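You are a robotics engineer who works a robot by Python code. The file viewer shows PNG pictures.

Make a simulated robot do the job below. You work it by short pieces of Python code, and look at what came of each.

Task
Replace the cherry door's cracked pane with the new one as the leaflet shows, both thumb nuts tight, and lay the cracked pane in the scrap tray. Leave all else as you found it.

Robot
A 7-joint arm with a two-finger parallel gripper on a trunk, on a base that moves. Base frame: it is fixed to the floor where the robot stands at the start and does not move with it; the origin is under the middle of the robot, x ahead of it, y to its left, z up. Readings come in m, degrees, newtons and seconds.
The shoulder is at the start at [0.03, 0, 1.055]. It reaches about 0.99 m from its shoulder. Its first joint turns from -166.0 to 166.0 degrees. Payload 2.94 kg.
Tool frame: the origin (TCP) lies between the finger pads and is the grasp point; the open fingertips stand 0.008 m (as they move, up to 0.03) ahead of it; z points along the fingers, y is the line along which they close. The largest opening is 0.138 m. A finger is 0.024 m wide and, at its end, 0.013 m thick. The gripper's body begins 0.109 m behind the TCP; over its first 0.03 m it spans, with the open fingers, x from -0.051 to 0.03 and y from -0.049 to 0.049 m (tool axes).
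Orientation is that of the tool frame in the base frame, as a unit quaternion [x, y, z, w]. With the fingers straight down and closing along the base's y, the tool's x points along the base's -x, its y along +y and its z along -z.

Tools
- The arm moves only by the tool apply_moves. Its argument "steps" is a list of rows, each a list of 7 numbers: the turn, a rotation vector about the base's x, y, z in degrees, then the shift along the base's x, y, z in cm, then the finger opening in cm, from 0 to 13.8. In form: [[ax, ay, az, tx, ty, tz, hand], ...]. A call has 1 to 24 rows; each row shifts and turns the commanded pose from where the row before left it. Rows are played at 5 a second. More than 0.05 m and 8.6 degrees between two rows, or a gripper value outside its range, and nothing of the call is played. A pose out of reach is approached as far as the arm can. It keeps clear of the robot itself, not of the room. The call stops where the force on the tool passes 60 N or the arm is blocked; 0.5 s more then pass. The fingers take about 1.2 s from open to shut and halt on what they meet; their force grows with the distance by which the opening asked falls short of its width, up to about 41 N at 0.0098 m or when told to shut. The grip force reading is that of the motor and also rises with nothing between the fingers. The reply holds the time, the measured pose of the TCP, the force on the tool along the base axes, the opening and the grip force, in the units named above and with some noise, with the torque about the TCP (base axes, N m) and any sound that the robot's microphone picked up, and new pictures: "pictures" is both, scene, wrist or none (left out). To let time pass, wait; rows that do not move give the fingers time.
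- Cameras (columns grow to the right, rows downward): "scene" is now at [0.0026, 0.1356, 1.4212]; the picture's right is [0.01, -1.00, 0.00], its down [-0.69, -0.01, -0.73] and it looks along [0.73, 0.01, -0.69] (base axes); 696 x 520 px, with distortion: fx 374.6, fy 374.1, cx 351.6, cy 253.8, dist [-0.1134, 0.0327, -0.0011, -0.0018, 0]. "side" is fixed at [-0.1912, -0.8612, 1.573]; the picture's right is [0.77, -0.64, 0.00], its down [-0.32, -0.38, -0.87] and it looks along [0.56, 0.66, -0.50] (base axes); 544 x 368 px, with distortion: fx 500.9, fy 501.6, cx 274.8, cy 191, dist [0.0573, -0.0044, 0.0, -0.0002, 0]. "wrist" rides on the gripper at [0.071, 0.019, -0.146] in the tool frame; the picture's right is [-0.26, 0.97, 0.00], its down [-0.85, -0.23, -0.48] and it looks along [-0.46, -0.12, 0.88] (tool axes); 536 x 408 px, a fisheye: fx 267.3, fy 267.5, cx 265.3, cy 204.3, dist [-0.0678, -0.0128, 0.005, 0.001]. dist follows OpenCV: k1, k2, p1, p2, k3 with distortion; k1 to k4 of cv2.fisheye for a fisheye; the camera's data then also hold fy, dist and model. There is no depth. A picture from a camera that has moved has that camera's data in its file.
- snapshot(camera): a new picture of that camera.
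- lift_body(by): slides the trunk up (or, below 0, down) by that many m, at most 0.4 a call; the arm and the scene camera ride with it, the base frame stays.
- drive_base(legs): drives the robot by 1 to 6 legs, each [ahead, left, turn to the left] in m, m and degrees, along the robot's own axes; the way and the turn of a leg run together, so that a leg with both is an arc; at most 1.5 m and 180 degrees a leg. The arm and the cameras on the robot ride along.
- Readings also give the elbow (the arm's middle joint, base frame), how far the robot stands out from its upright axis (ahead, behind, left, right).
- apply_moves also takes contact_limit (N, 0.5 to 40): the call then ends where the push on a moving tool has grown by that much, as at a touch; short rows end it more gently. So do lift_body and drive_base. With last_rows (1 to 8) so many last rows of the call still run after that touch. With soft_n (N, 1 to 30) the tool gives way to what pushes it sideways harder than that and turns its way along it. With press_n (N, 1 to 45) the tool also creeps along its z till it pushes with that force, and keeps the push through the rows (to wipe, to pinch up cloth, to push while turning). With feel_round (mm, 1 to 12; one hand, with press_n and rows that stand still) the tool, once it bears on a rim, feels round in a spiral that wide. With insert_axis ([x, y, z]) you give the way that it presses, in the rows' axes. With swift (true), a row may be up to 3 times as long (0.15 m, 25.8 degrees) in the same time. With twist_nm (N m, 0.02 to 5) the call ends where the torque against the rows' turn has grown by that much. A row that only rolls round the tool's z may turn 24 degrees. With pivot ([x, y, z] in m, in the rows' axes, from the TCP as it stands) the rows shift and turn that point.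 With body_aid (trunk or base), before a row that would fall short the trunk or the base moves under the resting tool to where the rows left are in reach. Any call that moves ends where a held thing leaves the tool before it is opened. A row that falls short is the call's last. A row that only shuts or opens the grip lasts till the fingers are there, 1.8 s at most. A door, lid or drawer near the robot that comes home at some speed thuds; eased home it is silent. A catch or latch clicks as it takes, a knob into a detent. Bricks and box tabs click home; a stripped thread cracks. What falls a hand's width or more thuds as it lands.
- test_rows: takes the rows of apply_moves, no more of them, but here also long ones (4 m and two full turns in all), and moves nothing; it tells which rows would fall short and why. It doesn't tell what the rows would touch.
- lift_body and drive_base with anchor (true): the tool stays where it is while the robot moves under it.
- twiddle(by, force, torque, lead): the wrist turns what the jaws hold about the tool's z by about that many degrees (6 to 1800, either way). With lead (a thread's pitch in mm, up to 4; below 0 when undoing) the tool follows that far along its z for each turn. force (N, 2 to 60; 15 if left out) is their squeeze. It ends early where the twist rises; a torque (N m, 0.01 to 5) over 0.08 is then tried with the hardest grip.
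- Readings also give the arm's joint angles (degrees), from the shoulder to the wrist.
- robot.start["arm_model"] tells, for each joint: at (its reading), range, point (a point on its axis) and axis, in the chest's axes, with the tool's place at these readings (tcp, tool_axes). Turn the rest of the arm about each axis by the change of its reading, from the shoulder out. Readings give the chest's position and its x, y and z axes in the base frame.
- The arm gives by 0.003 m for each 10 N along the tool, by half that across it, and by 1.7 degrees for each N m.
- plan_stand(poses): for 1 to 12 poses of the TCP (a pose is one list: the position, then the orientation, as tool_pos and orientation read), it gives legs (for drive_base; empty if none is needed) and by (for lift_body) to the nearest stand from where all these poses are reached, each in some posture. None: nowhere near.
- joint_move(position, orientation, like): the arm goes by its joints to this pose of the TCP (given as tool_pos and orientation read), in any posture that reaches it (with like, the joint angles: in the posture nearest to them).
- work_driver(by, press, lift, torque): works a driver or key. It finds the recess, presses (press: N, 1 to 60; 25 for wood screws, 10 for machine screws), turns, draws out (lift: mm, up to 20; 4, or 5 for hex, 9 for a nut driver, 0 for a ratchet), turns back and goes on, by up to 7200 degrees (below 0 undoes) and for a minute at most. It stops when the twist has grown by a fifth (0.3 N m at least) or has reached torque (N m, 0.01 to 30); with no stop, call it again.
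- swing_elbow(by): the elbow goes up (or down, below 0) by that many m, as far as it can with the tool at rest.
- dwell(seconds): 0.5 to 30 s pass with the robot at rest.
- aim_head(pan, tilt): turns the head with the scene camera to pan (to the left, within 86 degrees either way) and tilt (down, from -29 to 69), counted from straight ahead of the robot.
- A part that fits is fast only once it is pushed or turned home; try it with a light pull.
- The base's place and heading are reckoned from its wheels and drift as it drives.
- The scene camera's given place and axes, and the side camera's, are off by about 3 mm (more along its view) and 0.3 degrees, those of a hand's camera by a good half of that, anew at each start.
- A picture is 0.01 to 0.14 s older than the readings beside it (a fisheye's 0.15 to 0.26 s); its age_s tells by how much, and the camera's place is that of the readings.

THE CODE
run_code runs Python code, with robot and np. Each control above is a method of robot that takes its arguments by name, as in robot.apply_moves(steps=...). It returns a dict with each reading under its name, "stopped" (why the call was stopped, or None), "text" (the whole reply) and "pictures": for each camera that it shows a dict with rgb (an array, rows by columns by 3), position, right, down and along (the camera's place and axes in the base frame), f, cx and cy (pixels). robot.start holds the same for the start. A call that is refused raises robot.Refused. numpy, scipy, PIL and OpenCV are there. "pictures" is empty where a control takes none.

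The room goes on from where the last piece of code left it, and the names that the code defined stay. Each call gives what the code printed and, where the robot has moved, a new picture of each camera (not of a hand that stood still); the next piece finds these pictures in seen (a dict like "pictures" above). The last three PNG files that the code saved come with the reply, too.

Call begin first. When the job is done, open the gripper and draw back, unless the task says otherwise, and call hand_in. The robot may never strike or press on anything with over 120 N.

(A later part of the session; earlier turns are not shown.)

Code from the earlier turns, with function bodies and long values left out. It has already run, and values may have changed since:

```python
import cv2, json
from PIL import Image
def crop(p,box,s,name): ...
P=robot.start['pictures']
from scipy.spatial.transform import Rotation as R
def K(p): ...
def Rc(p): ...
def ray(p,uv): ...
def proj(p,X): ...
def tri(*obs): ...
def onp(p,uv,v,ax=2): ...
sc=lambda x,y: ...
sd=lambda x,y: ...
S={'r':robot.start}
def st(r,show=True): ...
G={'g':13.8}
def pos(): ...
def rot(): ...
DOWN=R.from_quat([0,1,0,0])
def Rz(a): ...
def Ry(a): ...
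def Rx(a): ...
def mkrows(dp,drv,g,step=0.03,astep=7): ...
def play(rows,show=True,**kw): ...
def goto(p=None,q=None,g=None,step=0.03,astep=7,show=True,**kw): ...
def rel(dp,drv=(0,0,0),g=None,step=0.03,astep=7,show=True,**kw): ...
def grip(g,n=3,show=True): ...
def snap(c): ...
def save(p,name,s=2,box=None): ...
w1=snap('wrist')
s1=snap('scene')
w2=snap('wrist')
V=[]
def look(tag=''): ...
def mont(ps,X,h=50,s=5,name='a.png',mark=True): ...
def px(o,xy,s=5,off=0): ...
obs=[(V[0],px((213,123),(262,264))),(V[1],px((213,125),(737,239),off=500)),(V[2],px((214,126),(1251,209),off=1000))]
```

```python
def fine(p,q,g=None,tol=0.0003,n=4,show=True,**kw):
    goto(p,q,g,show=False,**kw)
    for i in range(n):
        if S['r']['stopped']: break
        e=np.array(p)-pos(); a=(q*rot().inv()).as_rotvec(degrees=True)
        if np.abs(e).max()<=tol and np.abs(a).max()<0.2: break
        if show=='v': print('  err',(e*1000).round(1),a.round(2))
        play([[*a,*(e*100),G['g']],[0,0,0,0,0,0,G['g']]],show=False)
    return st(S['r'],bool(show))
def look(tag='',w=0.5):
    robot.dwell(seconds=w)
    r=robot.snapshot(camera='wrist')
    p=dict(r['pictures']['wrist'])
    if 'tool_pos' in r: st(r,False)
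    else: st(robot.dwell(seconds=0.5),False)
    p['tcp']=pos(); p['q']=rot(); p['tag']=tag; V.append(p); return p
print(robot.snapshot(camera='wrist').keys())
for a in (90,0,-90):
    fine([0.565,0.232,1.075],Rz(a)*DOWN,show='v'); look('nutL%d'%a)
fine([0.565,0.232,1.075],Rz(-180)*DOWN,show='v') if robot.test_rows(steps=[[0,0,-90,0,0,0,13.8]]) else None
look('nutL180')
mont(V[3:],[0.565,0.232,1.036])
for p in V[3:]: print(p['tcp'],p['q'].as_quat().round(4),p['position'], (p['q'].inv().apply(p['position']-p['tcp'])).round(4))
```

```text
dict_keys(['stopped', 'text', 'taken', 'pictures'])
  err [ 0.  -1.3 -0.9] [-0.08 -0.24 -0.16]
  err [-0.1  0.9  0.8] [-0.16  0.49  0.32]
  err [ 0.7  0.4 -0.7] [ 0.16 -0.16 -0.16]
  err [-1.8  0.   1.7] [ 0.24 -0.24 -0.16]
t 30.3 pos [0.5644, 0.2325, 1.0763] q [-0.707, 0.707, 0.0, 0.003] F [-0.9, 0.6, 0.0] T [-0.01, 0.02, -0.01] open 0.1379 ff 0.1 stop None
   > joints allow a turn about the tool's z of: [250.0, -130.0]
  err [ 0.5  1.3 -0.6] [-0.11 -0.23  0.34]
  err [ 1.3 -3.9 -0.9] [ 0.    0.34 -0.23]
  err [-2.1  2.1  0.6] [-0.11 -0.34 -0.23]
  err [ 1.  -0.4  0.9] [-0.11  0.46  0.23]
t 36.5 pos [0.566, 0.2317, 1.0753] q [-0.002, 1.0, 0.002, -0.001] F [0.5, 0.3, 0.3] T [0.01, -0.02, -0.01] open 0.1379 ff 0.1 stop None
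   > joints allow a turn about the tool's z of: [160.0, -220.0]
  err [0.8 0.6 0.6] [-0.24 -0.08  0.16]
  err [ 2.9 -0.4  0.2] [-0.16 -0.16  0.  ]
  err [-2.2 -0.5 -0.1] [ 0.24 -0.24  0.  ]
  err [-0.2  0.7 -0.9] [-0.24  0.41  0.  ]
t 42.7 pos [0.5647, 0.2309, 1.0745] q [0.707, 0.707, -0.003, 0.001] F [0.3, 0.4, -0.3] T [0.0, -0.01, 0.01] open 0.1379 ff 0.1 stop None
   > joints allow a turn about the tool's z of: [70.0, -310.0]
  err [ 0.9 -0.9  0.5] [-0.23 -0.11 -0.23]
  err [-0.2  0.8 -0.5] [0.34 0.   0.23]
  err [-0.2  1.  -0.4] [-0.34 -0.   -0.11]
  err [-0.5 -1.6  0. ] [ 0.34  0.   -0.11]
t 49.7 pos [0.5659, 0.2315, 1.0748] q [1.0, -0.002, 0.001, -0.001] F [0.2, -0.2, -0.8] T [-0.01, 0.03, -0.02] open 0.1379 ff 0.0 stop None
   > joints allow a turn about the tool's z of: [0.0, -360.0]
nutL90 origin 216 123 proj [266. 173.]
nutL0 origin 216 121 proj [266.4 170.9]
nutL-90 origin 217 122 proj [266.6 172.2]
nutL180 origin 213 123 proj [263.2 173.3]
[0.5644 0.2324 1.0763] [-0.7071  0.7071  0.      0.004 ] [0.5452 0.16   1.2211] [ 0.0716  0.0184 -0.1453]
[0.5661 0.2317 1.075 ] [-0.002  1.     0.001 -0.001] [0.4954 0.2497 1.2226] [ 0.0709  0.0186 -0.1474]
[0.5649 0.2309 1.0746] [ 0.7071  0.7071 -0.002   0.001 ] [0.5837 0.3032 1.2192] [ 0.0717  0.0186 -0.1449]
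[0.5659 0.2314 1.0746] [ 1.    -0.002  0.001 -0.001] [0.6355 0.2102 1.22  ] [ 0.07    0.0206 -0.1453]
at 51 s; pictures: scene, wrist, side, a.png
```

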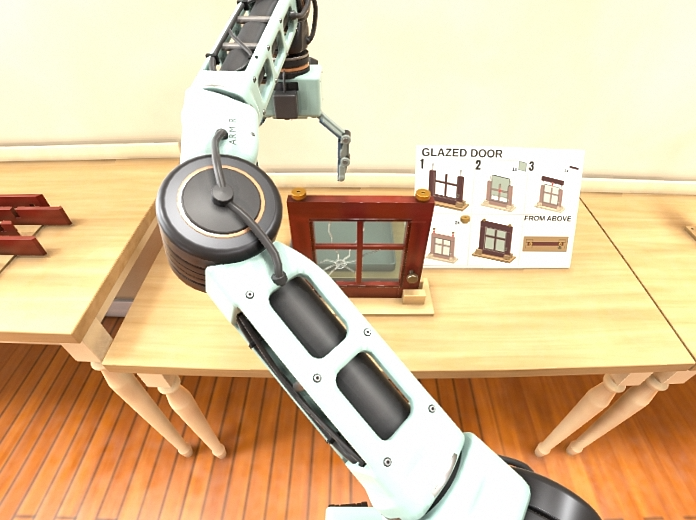

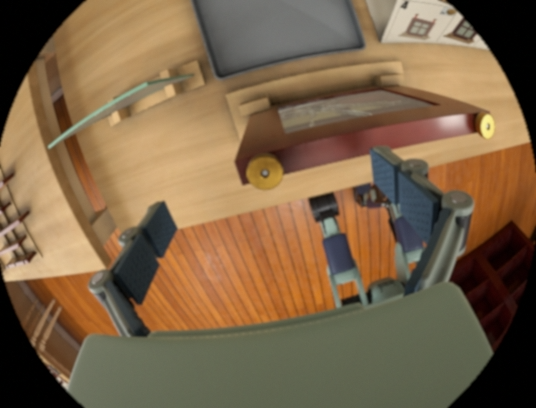

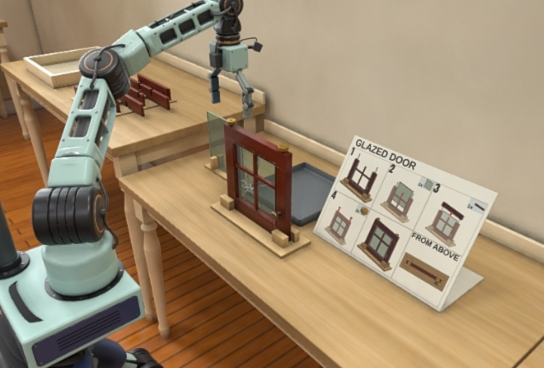

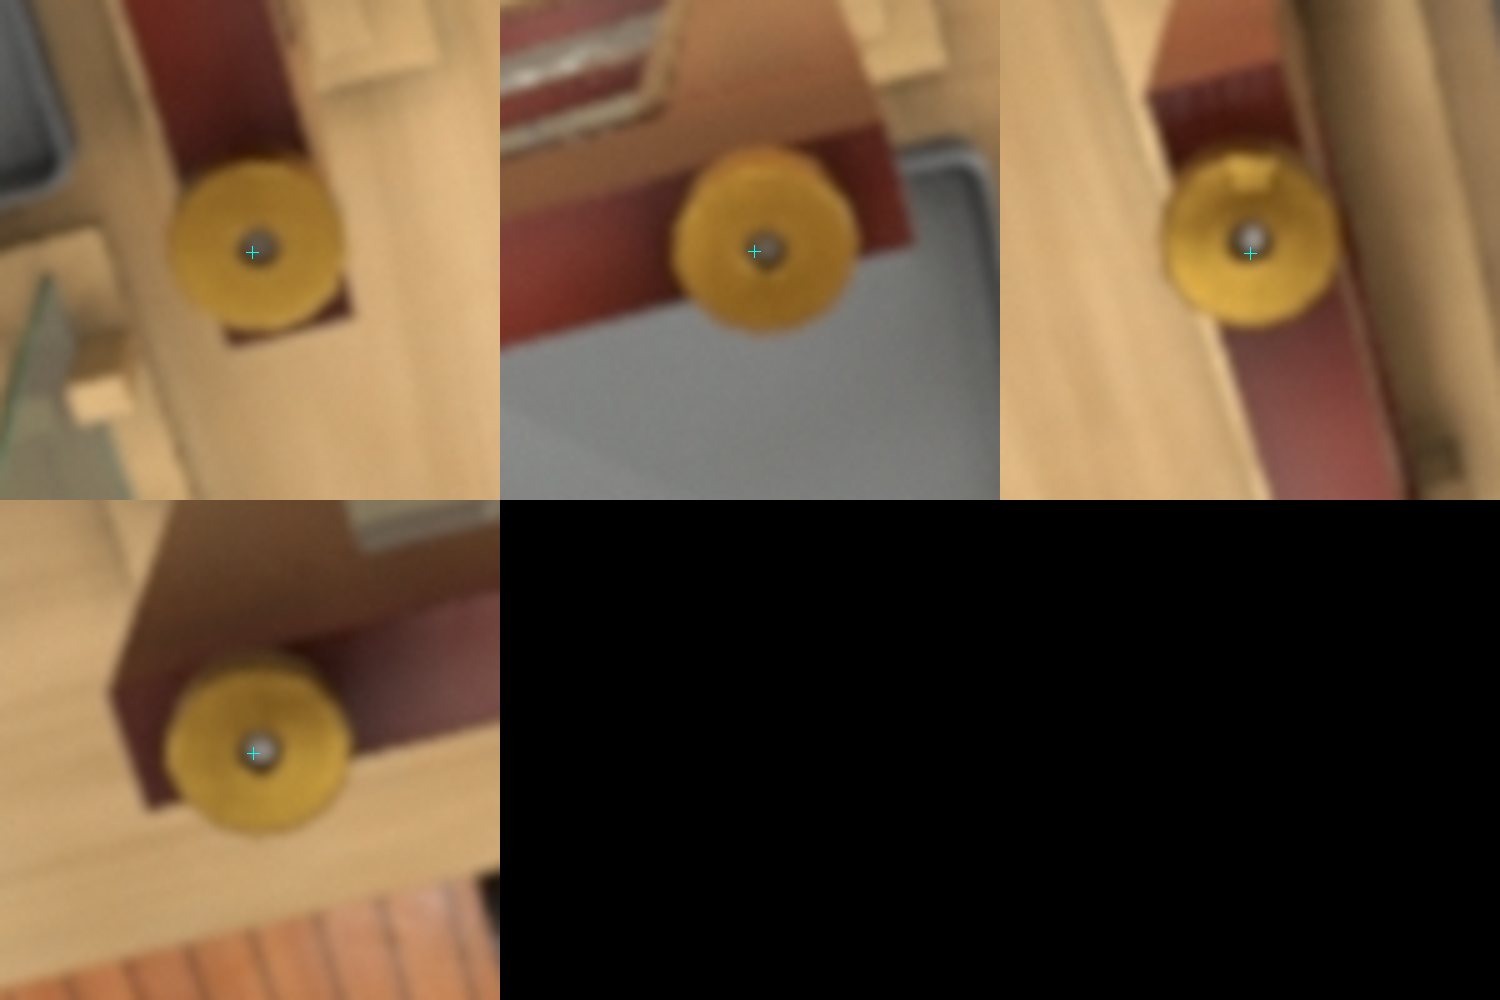

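```python
print(S['r']['joint angles'],S['r']['elbow'])
rel([0,0,0],[0,0,90]); 
def nutc(p,X,h=28):
    u=proj(p,X)[0]; x0,y0=int(round(u[0]))-h,int(round(u[1]))-h
    a=p['rgb'][y0:y0+2*h,x0:x0+2*h].astype(float)
    g=cv2.GaussianBlur(a,(0,0),0.8)
    yy,xx=np.mgrid[:2*h,:2*h]
    m=((xx-h)**2+(yy-h)**2<9**2)
    sat=(g[...,0]-g[...,2])/g.sum(2)
    w=np.clip(np.median(sat[m])*0.75-sat,0,None)*m
    return np.array([x0+(w*xx).sum()/w.sum(),y0+(w*yy).sum()/w.sum()])
for i in range(7):
    play([[0,0,0,0,0,0.5,13.8],[0,0,0,0,0,-0.5,13.8],[0,0,0,0,0,0,13.8]] if i<4 else [[0,0,0,0,0,0,13.8]]*2,show=False)
    a=pos()
    p=look('rep'); u=nutc(p,[0.565,0.232,1.036])
    print(a,p['tcp'],S['r']['orientation'],p['position'],p['along'],u.round(2),onp(p,u,1.036),S['r']['chest position'],S['r']['joint angles'])
```

```text
[-56.1, 62.5, -95.7, 59.2, 68.5, 108.3, 172.4] [0.2322, 0.2435, 1.2264]
t 53.7 pos [0.5657, 0.2318, 1.0749] q [0.707, 0.707, -0.001, -0.003] F [0.5, 0.3, 0.5] T [0.0, 0.03, -0.02] open 0.1379 ff 0.0 stop None
   > joints allow a turn about the tool's z of: [90.0, -280.0]
[0.5664 0.2336 1.0742] [0.5663 0.2336 1.0741] [0.709, 0.706, -0.001, -0.002] [0.585  0.3028 1.2217] [-0.1309 -0.4577 -0.8794] [265.31 171.17] [0.5648 0.2332 1.036 ] [0.0005, -0.0002, 1.0544] [-54.9, 52.9, -77.3, 58.2, 52.2, 100.0, 87.9]
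[0.5643 0.2335 1.0744] [0.5643 0.2335 1.0744] [0.709, 0.706, -0.001, -0.002] [0.5848 0.3035 1.2206] [-0.1317 -0.4565 -0.8799] [266.62 170.8 ] [0.5656 0.2346 1.036 ] [0.0005, -0.0002, 1.0544] [-55.2, 52.7, -77.2, 58.7, 52.0, 99.8, 87.8]
[0.5638 0.2307 1.0751] [0.5638 0.2307 1.0752] [0.709, 0.706, -0.001, -0.002] [0.5846 0.301  1.2201] [-0.1299 -0.4568 -0.88  ] [266.71 168.69] [0.5663 0.2338 1.036 ] [0.0005, -0.0002, 1.0544] [-55.3, 52.5, -77.2, 59.1, 51.8, 99.6, 87.6]
[0.5652 0.232  1.0737] [0.5652 0.2321 1.0737] [0.709, 0.706, -0.001, -0.002] [0.584  0.3031 1.2198] [-0.1316 -0.4563 -0.88  ] [266.13 170.89] [0.5645 0.2346 1.036 ] [0.0005, -0.0002, 1.0544] [-55.1, 52.6, -76.9, 58.7, 51.8, 99.6, 87.8]
[0.5652 0.2321 1.0737] [0.5652 0.2321 1.0737] [0.709, 0.706, -0.001, -0.002] [0.584  0.3031 1.2198] [-0.1316 -0.4563 -0.88  ] [266.07 170.96] [0.5645 0.2345 1.036 ] [0.0005, -0.0002, 1.0544] [-55.1, 52.6, -76.9, 58.7, 51.8, 99.6, 87.8]
[0.5652 0.2321 1.0737] [0.5652 0.2321 1.0737] [0.709, 0.706, -0.001, -0.002] [0.584  0.3031 1.2198] [-0.1315 -0.4563 -0.88  ] [266.1  170.97] [0.5645 0.2345 1.036 ] [0.0005, -0.0002, 1.0544] [-55.1, 52.6, -76.9, 58.7, 51.8, 99.6, 87.8]
[0.5652 0.2321 1.0737] [0.5652 0.2321 1.0737] [0.709, 0.706, -0.001, -0.002] [0.584  0.3031 1.2198] [-0.1316 -0.4563 -0.88  ] [266.06 170.94] [0.5645 0.2345 1.036 ] [0.0005, -0.0002, 1.0544] [-55.1, 52.6, -76.9, 58.7, 51.8, 99.6, 87.8]
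at 66 s; pictures: scene, wrist, side
```

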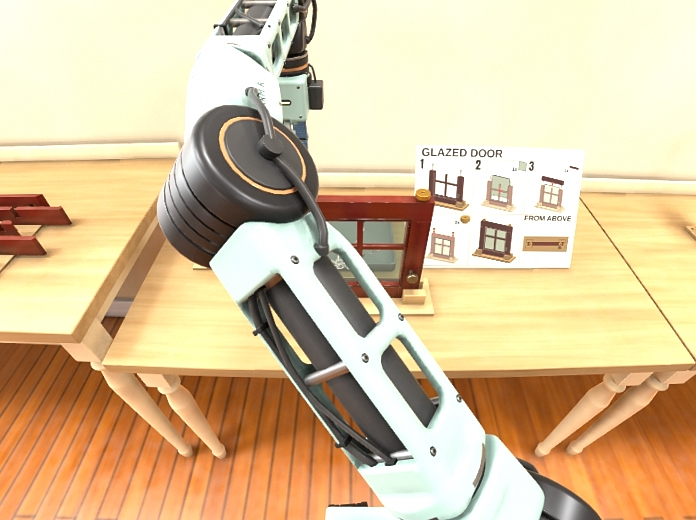

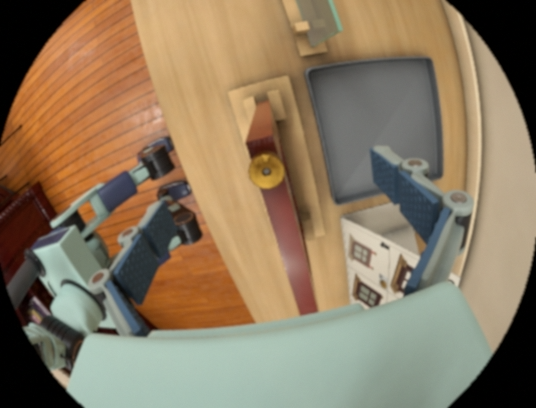

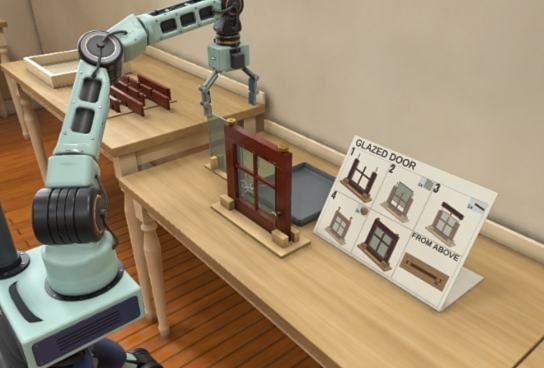

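```python
st(robot.swing_elbow(by=0.2)); print(S['r']['joint angles'],S['r']['elbow'])
from scipy.optimize import least_squares
def corr(p,c):
    q=dict(p); M=Rc(p); q['position']=np.array(p['position'])+M@c[:3]
    M2=M@R.from_rotvec(c[3:6]).as_matrix(); q['right'],q['down'],q['along']=M2.T; return q
OB=[]
for p in V[:11]:
    k=0 if p['tag'].startswith('nutR') else 1
    X=[[0.5647,0.0085,1.036],[0.565,0.233,1.036]][k]
    OB.append((p,k,nutc(p,X)))
OB.append((w1,0,np.array([(474+.5)/2.5-.5,(539+.5)/2.5-.5])))
OB.append((w1,1,np.array([(921+.5)/2.5-.5,(431+.5)/2.5-.5])))
OB.append((V[6],0,nutc(V[6],[0.5647,0.0085,1.036])))
def res(x):
    r=[]
    for p,k,u in OB: r+=list(proj(corr(p,x[:6]),x[6+3*k:9+3*k])[0]-u)
    return np.r_[np.array(r)/0.8,x[:3]/0.0017,x[3:6]/0.003]
f=least_squares(res,np.r_[np.zeros(6),0.565,0.009,1.036,0.565,0.233,1.036],x_scale=0.001)
print(f.x.round(4)); print(f.fun.round(1)); print(np.sqrt(np.diag(np.linalg.inv(f.jac.T@f.jac))).round(4))
```

```text
t 68.4 pos [0.5651, 0.2322, 1.074] q [0.709, 0.705, -0.001, -0.002] F [0.4, -0.1, 0.6] T [0.0, 0.03, -0.01] open 0.1379 ff 0.1 stop None
   > out of reach, approached as far as the arm can: row 1
[-29.8, 35.0, -11.9, 58.6, 7.0, 87.2, 109.8] [0.2355, 0.1099, 1.3327]
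[-4.0000e-04  1.1000e-03  6.0000e-04 -1.0000e-03 -2.4000e-03  9.0000e-04
  5.6480e-01  8.1000e-03  1.0363e+00  5.6450e-01  2.3290e-01  1.0367e+00]
[ 0.4 -1.  -1.1 -0.6 -0.2  0.6  0.9  1.  -0.1 -2.1 -0.   0.5 -1.6  0.2
  1.1 -1.3  0.5  1.2 -1.1  0.3  2.2  0.7 -0.2  0.3 -1.7  0.3  0.4  0.3
 -0.2  0.6  0.3 -0.3 -0.8  0.3]
[0.0005 0.001  0.0015 0.0026 0.0025 0.0023 0.0003 0.0004 0.0021 0.0002
 0.0002 0.0022]
at 68 s; pictures: scene, wrist, side
```

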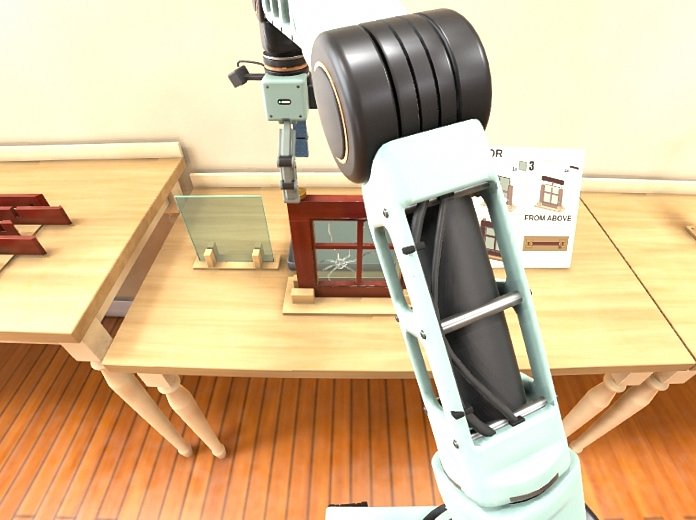

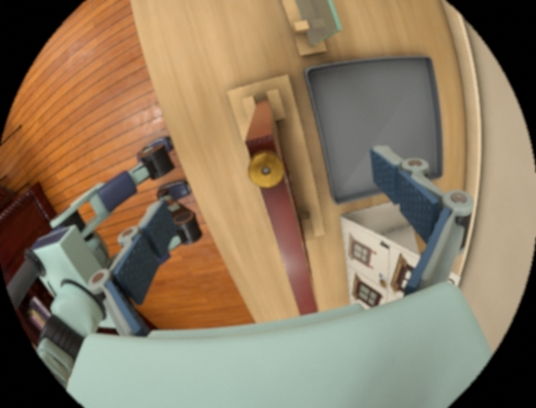

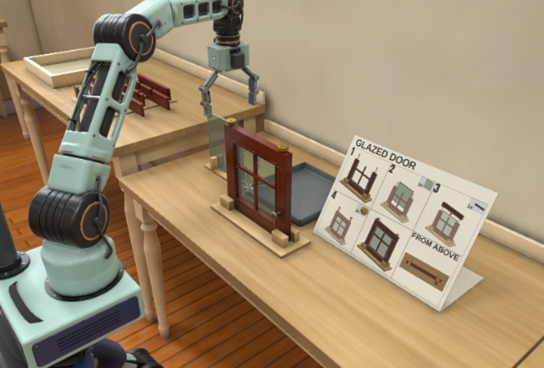

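```python
CAL=f.x[:6].copy(); NR=np.array([0.5647,0.0081]); NL=np.array([0.5646,0.2329])
goto([0.565,0.12,1.09],DOWN,g=13.8); grip(0,n=7)
def touch(d,lim=2.5,step=0.002,**kw):
    d=np.array(d,float); return play(mkrows(d,np.zeros(3),G['g'],step),contact_limit=lim,**kw)
goto([0.565,0.12,1.065],DOWN)
touch([0,0,-0.03]); st(robot.dwell(seconds=0.6))
p=look('railtouch'); save(p,'a.png',2.5); s=snap('side'); save(s,'b.png',6,(200,80,330,190))
rel([0,0,0.04])
goto([*NL,1.085],DOWN)
touch([0,0,-0.03]); st(robot.dwell(seconds=0.6))
s=snap('side'); save(s,'c.png',6,(170,60,300,170))
rel([0,0,0.03])
```

```text
t 71.5 pos [0.5632, 0.1212, 1.0905] q [-0.003, 1.0, 0.002, 0.0] F [-0.6, -0.2, 0.3] T [0.0, -0.01, -0.03] open 0.1379 ff 0.1 stop None
   > joints allow a turn about the tool's z of: [170.0, -200.0]
t 74.0 pos [0.5632, 0.1212, 1.09] q [-0.003, 1.0, 0.002, -0.001] F [0.2, 1.1, -0.6] T [0.02, 0.03, -0.02] open 0.0 ff 30.7 stop None
   > mean force: [0.03, 0.18, -0.1]
   > joints allow a turn about the tool's z of: [170.0, -200.0]
t 74.7 pos [0.5655, 0.1187, 1.0652] q [0.001, 1.0, -0.003, -0.001] F [0.3, 0.2, -0.5] T [0.05, -0.03, 0.04] open 0.0 ff 30.6 stop None
   > joints allow a turn about the tool's z of: [170.0, -200.0]
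t 77.3 pos [0.5668, 0.1194, 1.0499] q [0.001, 1.0, -0.003, -0.001] F [0.2, 0.0, 0.6] T [-0.02, 0.0, -0.04] open 0.0 ff 31.0 stop stopped in row 11: the force on the tool changed by as much as was asked; the commanded pose now lies on the row's line, as far along as the tool got
   > joints allow a turn about the tool's z of: [170.0, -200.0]
   > stopped in row 11: the force on the tool changed by as much as was asked; the commanded pose now lies on the row's line, as far along as the tool got
t 77.9 pos [0.5668, 0.1194, 1.0499] q [0.001, 1.0, -0.003, -0.001] F [0.9, -0.9, -0.2] T [0.0, 0.02, -0.02] open 0.0 ff 30.8 stop None
   > mean force: [0.02, -0.06, 0.36]
t 79.8 pos [0.5661, 0.1191, 1.0872] q [0.001, 1.0, -0.003, -0.001] F [0.7, -0.7, -0.7] T [-0.04, 0.03, 0.02] open 0.0 ff 30.5 stop None
   > joints allow a turn about the tool's z of: [170.0, -200.0]
t 81.0 pos [0.5637, 0.233, 1.0853] q [0.003, 1.0, -0.001, -0.001] F [-0.6, 0.4, -0.8] T [0.04, 0.01, 0.0] open 0.0 ff 30.7 stop None
   > joints allow a turn about the tool's z of: [160.0, -210.0]
t 84.2 pos [0.5647, 0.2335, 1.0619] q [0.003, 1.0, 0.0, -0.001] F [0.4, 0.7, 1.2] T [0.05, 0.01, 0.0] open 0.0 ff 30.9 stop stopped in row 14: the force on the tool changed by as much as was asked; the commanded pose now lies on the row's line, as far along as the tool got
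   > joints allow a turn about the tool's z of: [160.0, -210.0]
   > stopped in row 14: the force on the tool changed by as much as was asked; the commanded pose now lies on the row's line, as far along as the tool got
t 84.8 pos [0.5647, 0.2335, 1.0619] q [0.003, 1.0, 0.0, -0.001] F [-0.4, -0.5, -0.1] T [0.02, 0.03, 0.01] open 0.0 ff 30.7 stop None
   > mean force: [-0.06, 0.14, 0.51]
t 85.5 pos [0.5665, 0.2333, 1.0924] q [0.003, 1.0, 0.0, 0.0] F [0.0, 0.2, -0.5] T [0.04, 0.01, -0.01] open 0.0 ff 31.0 stop None
   > joints allow a turn about the tool's z of: [160.0, -210.0]
at 85 s; pictures: scene, wrist, side, a.png, b.png, c.png
```

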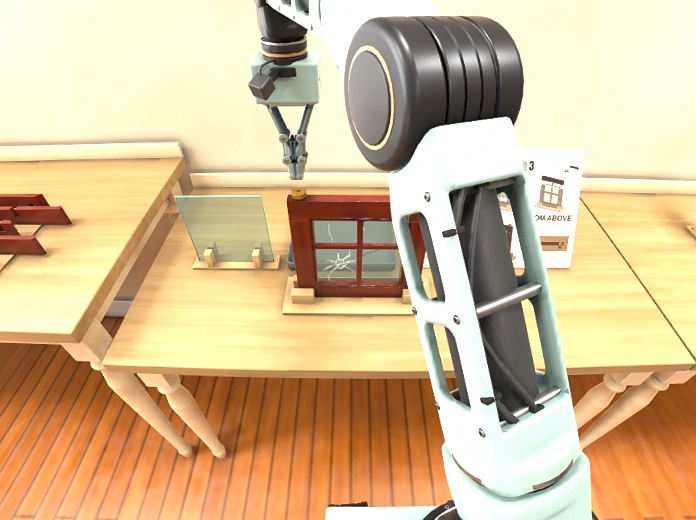

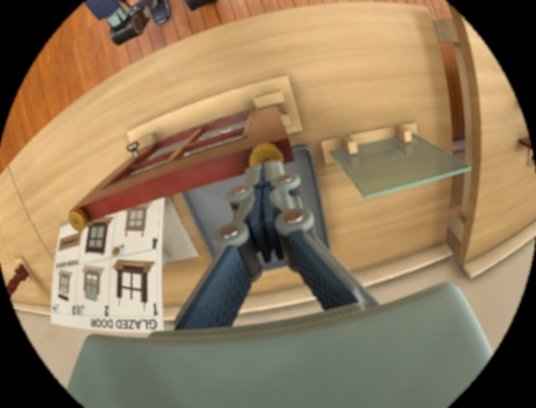

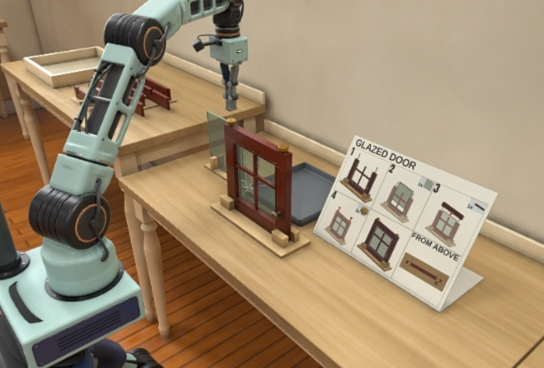

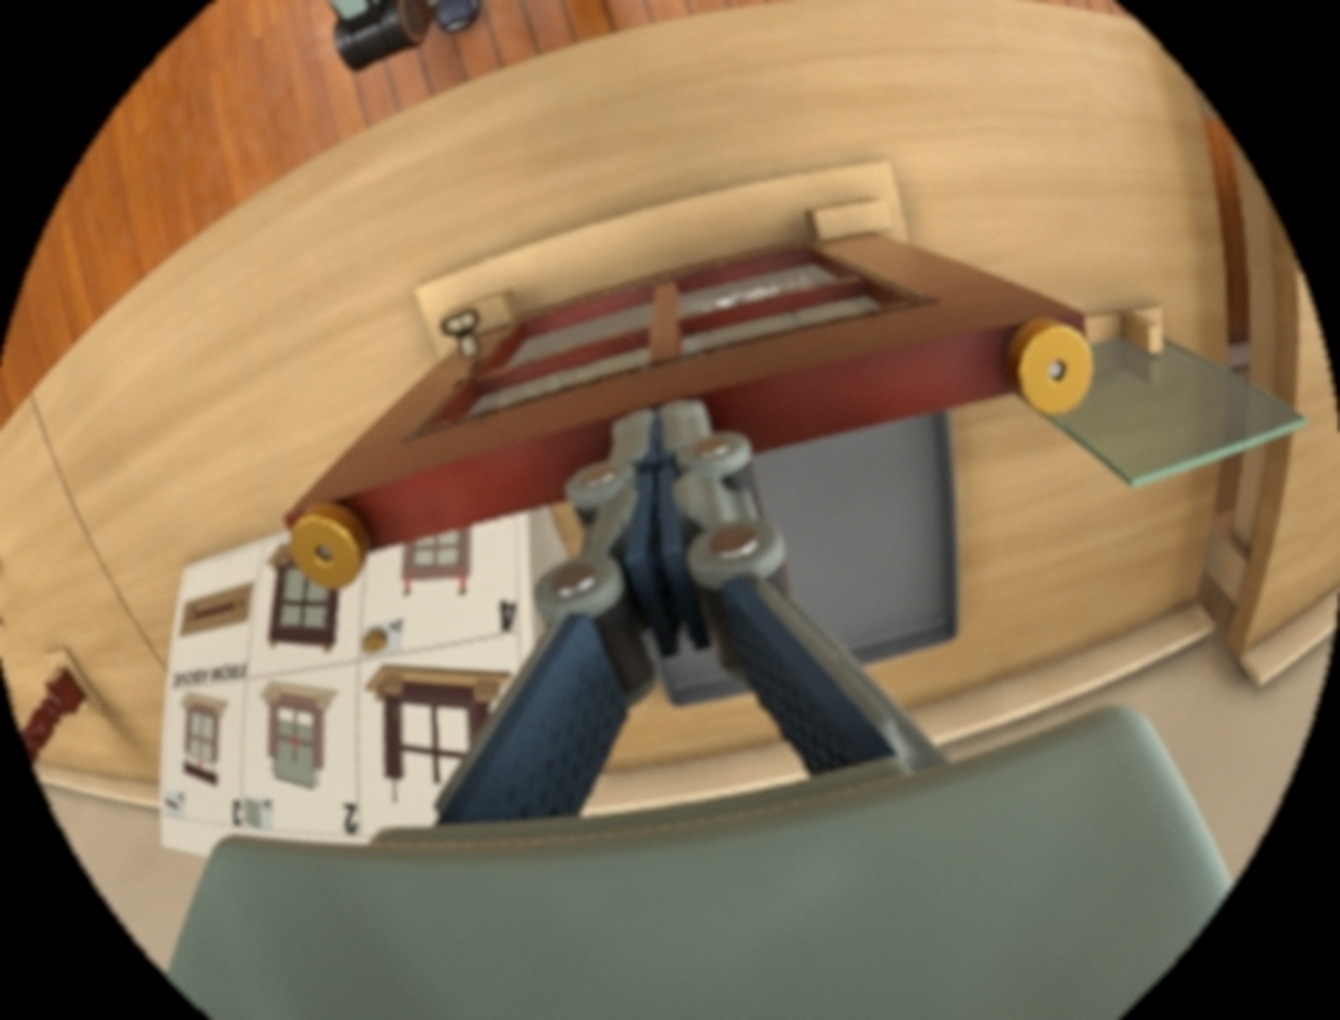

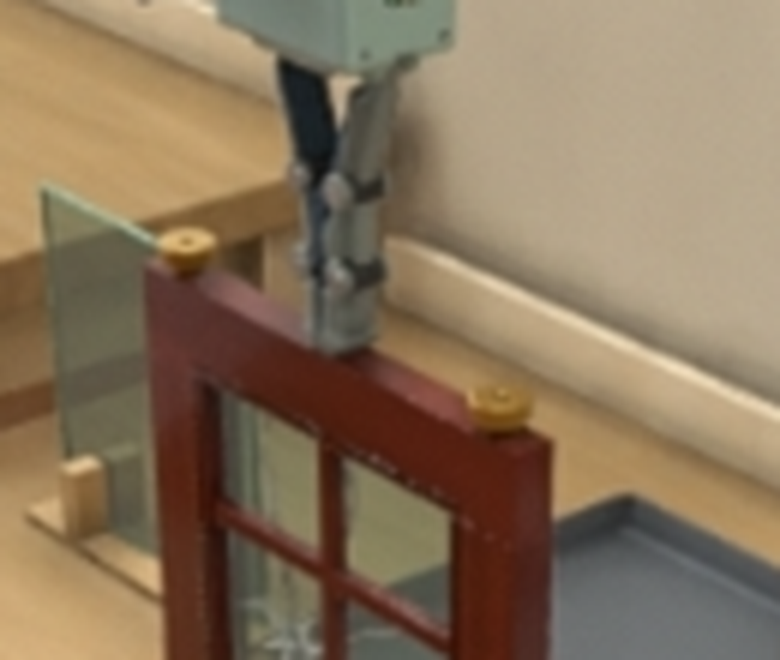

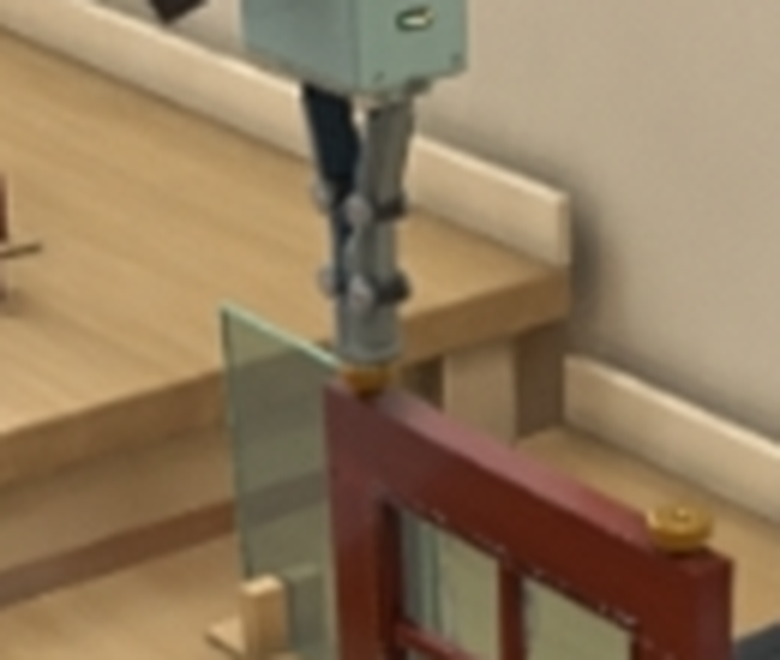

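```python
print('table front edge',onp(s1,(300,373),0.742),onp(s1,(110,367),0.742))
goto([0.45,0.36,1.09],DOWN,show=False); goto([0.45,0.36,0.79],DOWN,show=False)
for g in (0,2.7,3.8):
    grip(g,3,show=False)
    touch([0,0,-0.03],lim=3,step=0.0015,show=False); r=robot.dwell(seconds=0.6); print(g,S['r']['stopped'] is not None,r['tool_pos'],r['opening'],r['force'])
    rel([0,0,0.012],show=False); print('   ',pos())
rel([0,0,0.05])
```

```text
table front edge [0.3737 0.2411 0.742 ] [0.3734 0.6401 0.742 ]
0 True [0.4518, 0.3568, 0.7659] 0.0 [0.3, 0.2, -0.3]
    [0.4507 0.3581 0.7773]
2.7 True [0.4507, 0.3584, 0.7704] 0.027 [0.8, 0.4, 0.1]
    [0.4494 0.3586 0.7811]
3.8 True [0.4503, 0.3587, 0.7694] 0.0379 [-0.1, 1.1, 0.6]
    [0.4522 0.3586 0.7815]
t 105.5 pos [0.4516, 0.3578, 0.8334] q [-0.001, 1.0, 0.002, -0.002] F [-1.6, 0.7, 0.2] T [0.01, -0.02, 0.01] open 0.0379 ff 0.0 stop None
   > joints allow a turn about the tool's z of: [170.0, -250.0]
at 105 s; pictures: scene, wrist, side
```

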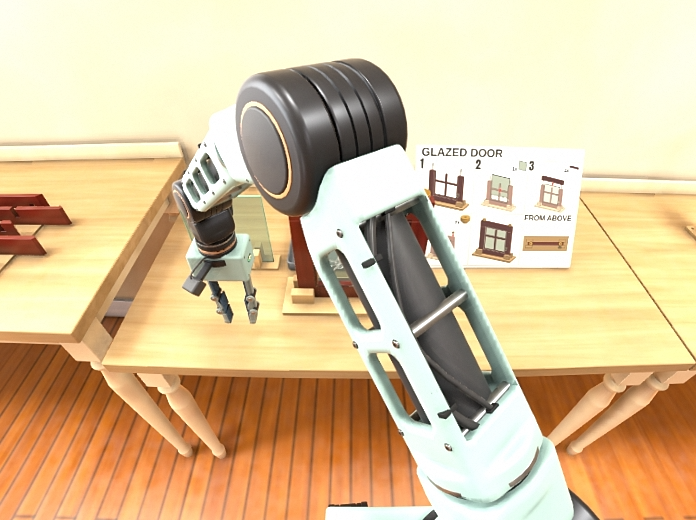

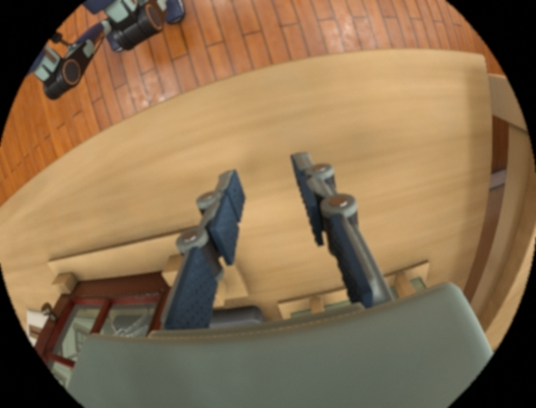

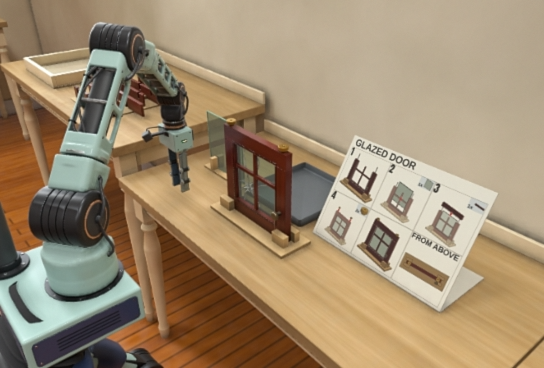

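```python
ps=[p for p in V if 'q' in p]
cpos=np.mean([p['q'].inv().apply(p['position']-p['tcp']) for p in ps],0)
crot=R.from_matrix([p['q'].inv().as_matrix()@Rc(p) for p in ps]).mean()
print(cpos,crot.as_matrix().T.round(4))
def toolcam(c=None):
    q=dict(V[0]); q['position']=cpos; q['right'],q['down'],q['along']=crot.as_matrix().T
    return corr(q,CAL if c is None else c)
TC=toolcam()
print('closed tip edge',proj(TC,[[0.012,0,0.026],[0.012,0.013,0.026],[0.012,-0.013,0.026]])*2.5+.75)
goto([0.45,0.36,1.09],DOWN,g=4.2,show=False)
goto([*NL,1.075],DOWN)
def nut_in_tool(p,ztop):
    d=p['tcp'][2]-ztop
    q=dict(TC); q['rgb']=p['rgb']
    u=nutc(q,[0,0,d]); return onp(q,u,d),u
p=look('L above'); print(nut_in_tool(p,1.0362)); 
mont([corr(p,CAL)],[*NL,1.0362],h=70,s=6)
```

```text
[ 0.07110446  0.01874205 -0.14604172] [[-2.622e-01  9.650e-01  7.000e-04]
 [-8.489e-01 -2.303e-01 -4.757e-01]
 [-4.589e-01 -1.254e-01  8.796e-01]]
closed tip edge [[657.88147024 406.4147127 ]
 [704.13147113 394.74507945]
 [612.33960503 418.33249199]]
t 109.3 pos [0.5628, 0.2332, 1.0754] q [0.002, 1.0, 0.001, 0.0] F [-0.3, 0.3, 0.0] T [-0.02, 0.01, -0.02] open 0.0421 ff 0.2 stop None
   > joints allow a turn about the tool's z of: [160.0, -210.0]
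(array([-0.0028, -0.0005,  0.0394]), array([267.74213213, 174.4639911 ]))
L above origin 196 105 proj [266.1 174.8]
at 110 s; pictures: scene, wrist, side, a.png
```

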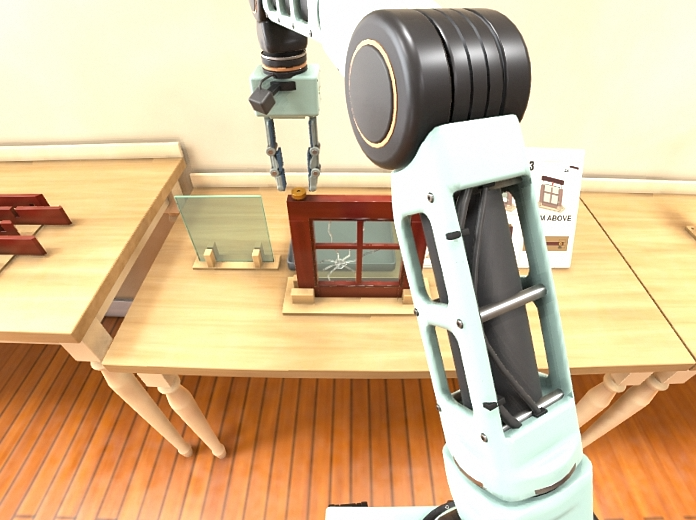

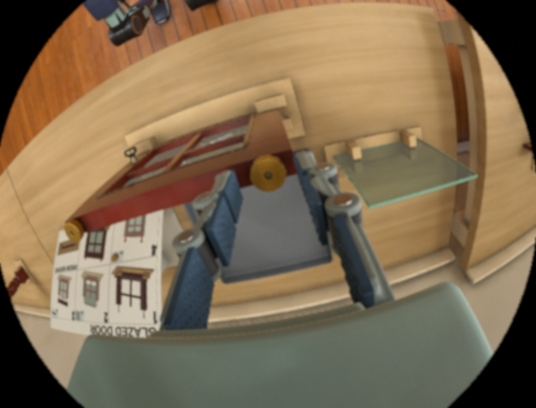

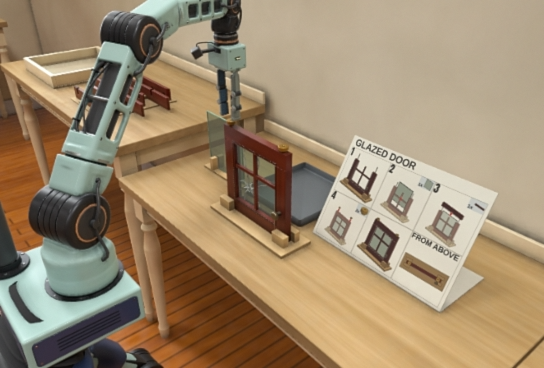

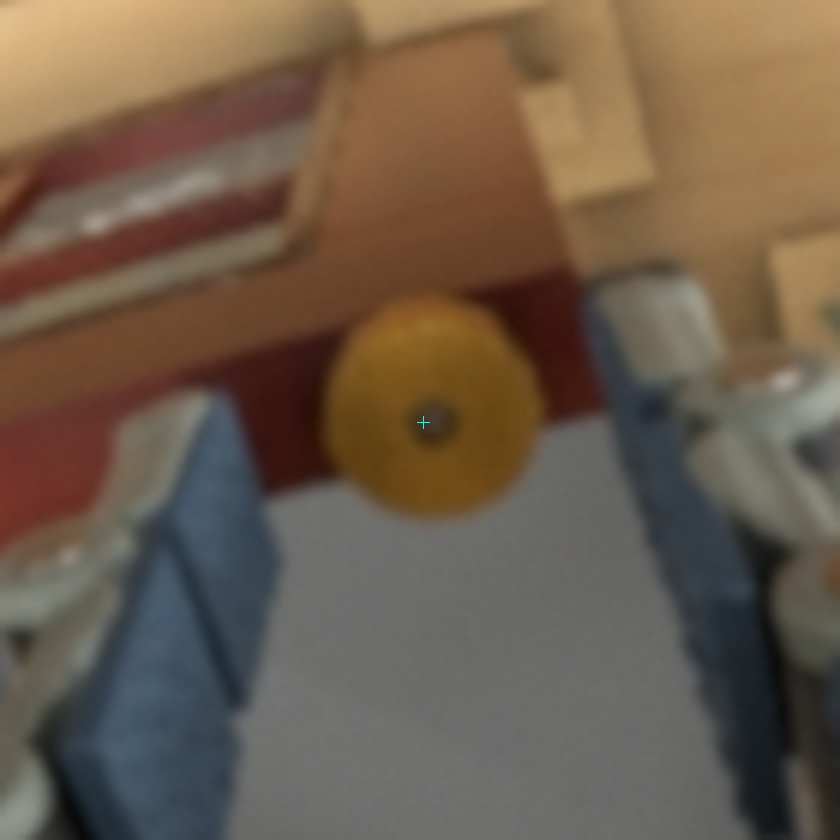

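```python
def servo_nut(ztop,zt,tol=0.0005,n=5):
    for i in range(n):
        p=look('servo'); e,u=nut_in_tool(p,ztop); dz=zt-pos()[2]
        print('  off',(e[:2]*1000).round(1),'dz',round(dz*1000,1),pos())
        if np.abs(e[:2]).max()<=tol and abs(dz)<0.001: break
        d=rot().apply([e[0],e[1],0]); d[2]=dz
        rel(d,step=0.008,show=False)
    return p
p=servo_nut(1.0362,1.056)
grip(2.4,5)
p=look('L grip'); mont([corr(p,CAL)],[*NL,1.0362],h=70,s=6)
save(snap('side'),'b.png',6,(170,60,300,170))
```

```text
off [-2.8 -0.5] dz -19.6 [0.5625 0.2334 1.0756]
  off [-0.2 -0. ] dz 0.4 [0.5644 0.2331 1.0556]
t 114.7 pos [0.5647, 0.2335, 1.0555] q [0.002, 1.0, 0.001, 0.001] F [0.0, 1.6, 0.8] T [0.02, 0.01, 0.03] open 0.0268 ff 10.0 stop None
   > mean force: [0.16, 0.66, -0.03]
   > joints allow a turn about the tool's z of: [160.0, -210.0]
L grip origin 195 112 proj [265.3 181.6]
at 116 s; pictures: scene, wrist, side, a.png, b.png
```

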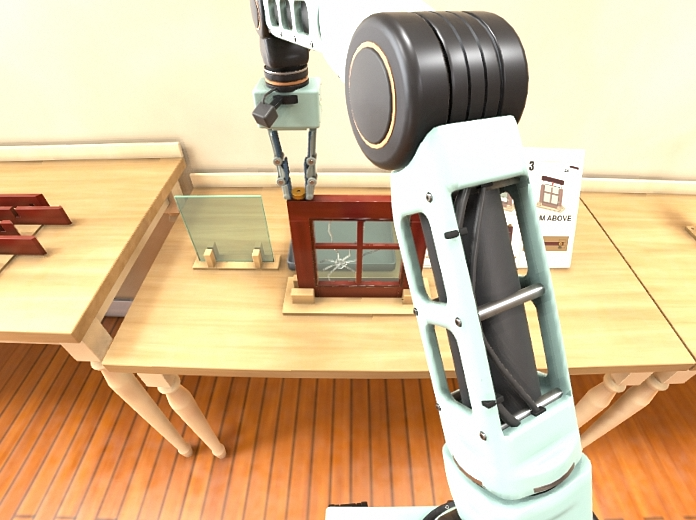

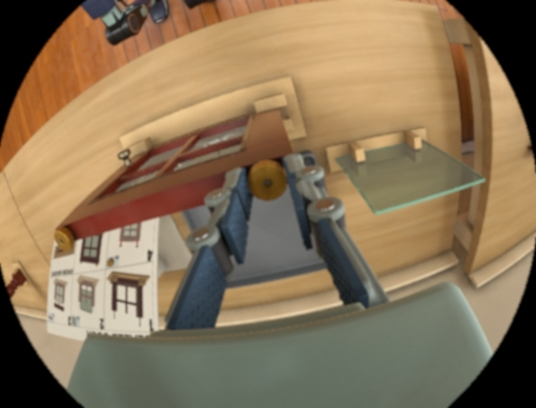

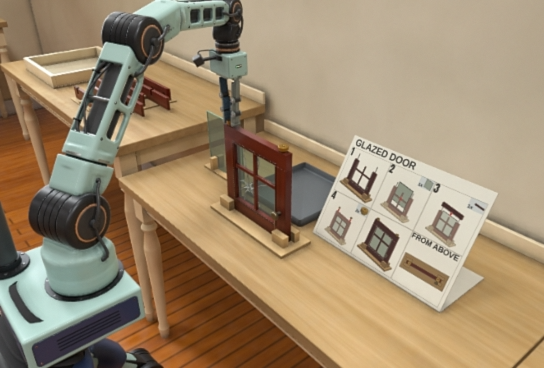

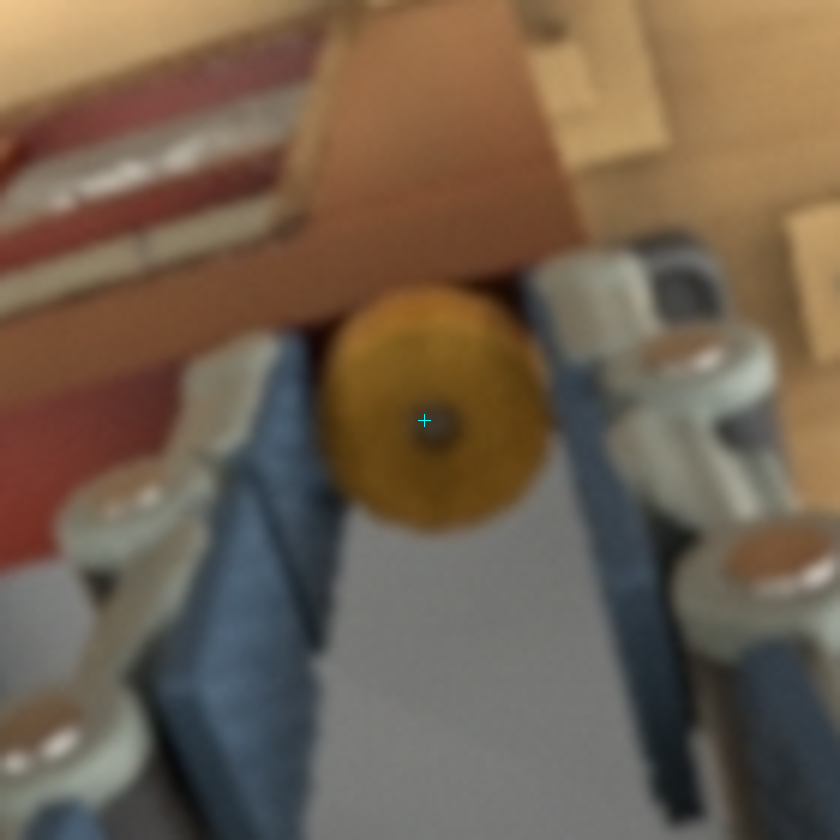

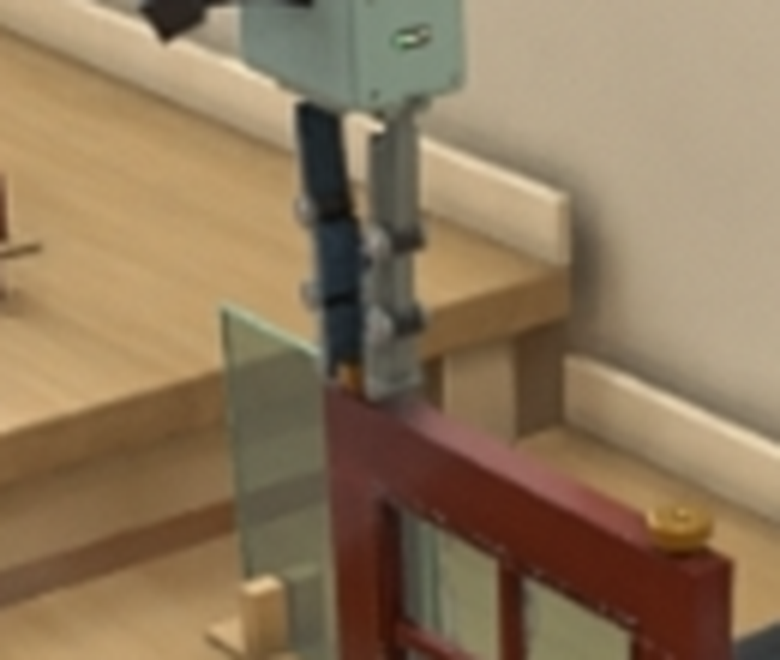

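```python
grip(1.5,3)
for i in range(8):
    r=play([[0,0,2 if i<4 else 6,0,0,0,G['g']]],show=False); print(r['torque'],r['force'],r['opening'],r['finger_force'],r['orientation'],r['tool_pos'])
```

```text
t 116.8 pos [0.5647, 0.2335, 1.0554] q [0.002, 1.0, 0.001, 0.001] F [0.5, 1.1, 0.5] T [0.0, -0.02, 0.0] open 0.0268 ff 38.4 stop None
   > mean force: [0.03, 1.22, 0.03]
   > joints allow a turn about the tool's z of: [160.0, -210.0]
[0.0, 0.01, -0.09] [0.4, 0.1, 0.2] 0.0268 38.0 [-0.013, 1.0, 0.001, 0.0] [0.5647, 0.2335, 1.0554]
[-0.06, 0.04, -0.07] [-0.3, 2.2, -0.3] 0.0268 38.1 [-0.032, 0.999, -0.001, 0.001] [0.5647, 0.2335, 1.0554]
[-0.02, 0.01, -0.02] [0.4, 2.5, 0.9] 0.0268 38.0 [-0.048, 0.999, 0.0, 0.001] [0.5647, 0.2335, 1.0554]
[-0.02, 0.01, -0.07] [1.1, 2.0, -1.2] 0.0268 37.7 [-0.068, 0.998, 0.0, 0.0] [0.5646, 0.2335, 1.0554]
[0.0, -0.04, -0.08] [0.3, 3.1, 0.3] 0.0268 37.4 [-0.119, 0.993, -0.001, 0.002] [0.5646, 0.2335, 1.0555]
[0.0, -0.02, -0.01] [-1.7, 2.6, 0.3] 0.0268 37.8 [-0.171, 0.985, -0.002, 0.001] [0.5646, 0.2335, 1.0555]
[-0.02, -0.03, -0.01] [0.8, 3.9, 0.2] 0.0268 38.0 [-0.224, 0.975, -0.001, 0.002] [0.5646, 0.2335, 1.0555]
[-0.01, -0.01, -0.02] [0.4, 2.7, -0.2] 0.0268 37.5 [-0.276, 0.961, -0.001, 0.003] [0.5646, 0.2335, 1.0555]
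at 121 s; pictures: scene, wrist, side
```

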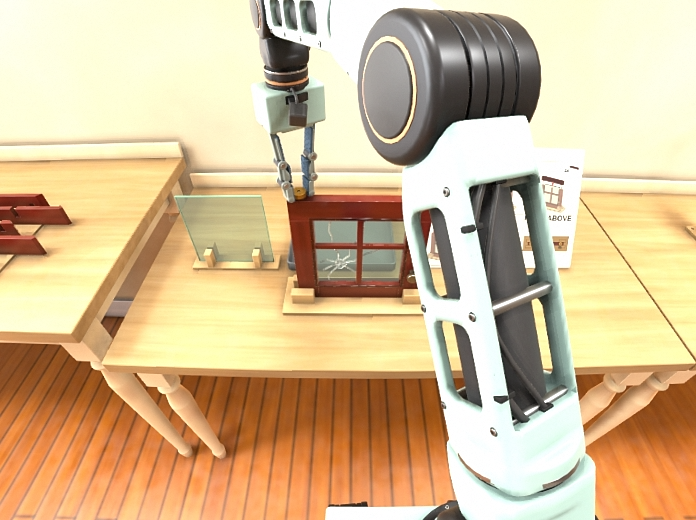

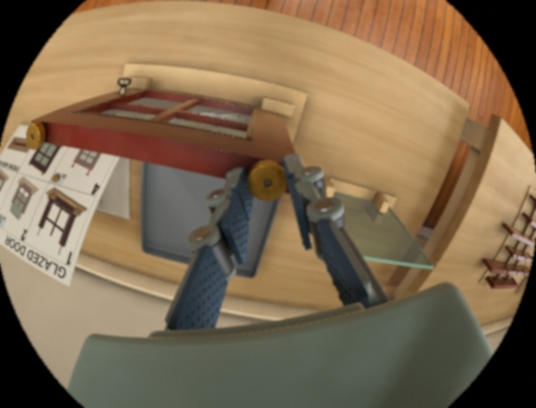

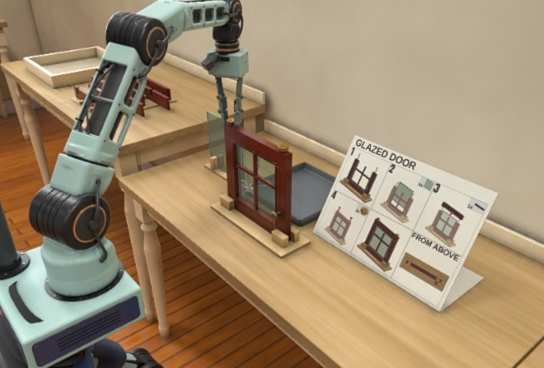

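```python
r=st(robot.twiddle(by=-720,force=15,lead=-1.0)); print(r['joint angles'])
p=look('L tw1'); print(nut_in_tool(p,pos()[2]-0.0193)); mont([corr(p,CAL)],[*NL,1.038],h=70,s=6)
save(snap('side'),'b.png',6,(170,60,300,170))
```

```text
t 177.2 pos [0.5655, 0.2341, 1.0572] q [-0.275, 0.961, 0.0, 0.0] F [0.0, 0.5, -0.5] T [0.02, 0.0, -0.01] open 0.0406 ff 0.5 stop None
   > mean force: [0.05, -0.03, 0.06]
   > fingers rolled: -720.0
   > strokes: 6
[-19.4, 34.4, 7.5, 62.0, -4.3, 83.7, -5.9]
(array([ 0.    , -0.    ,  0.0193]), array([267.45863345, 181.66248816]))
L tw1 origin 196 112 proj [266.5 182.5]
at 178 s; pictures: scene, wrist, side, a.png, b.png
```

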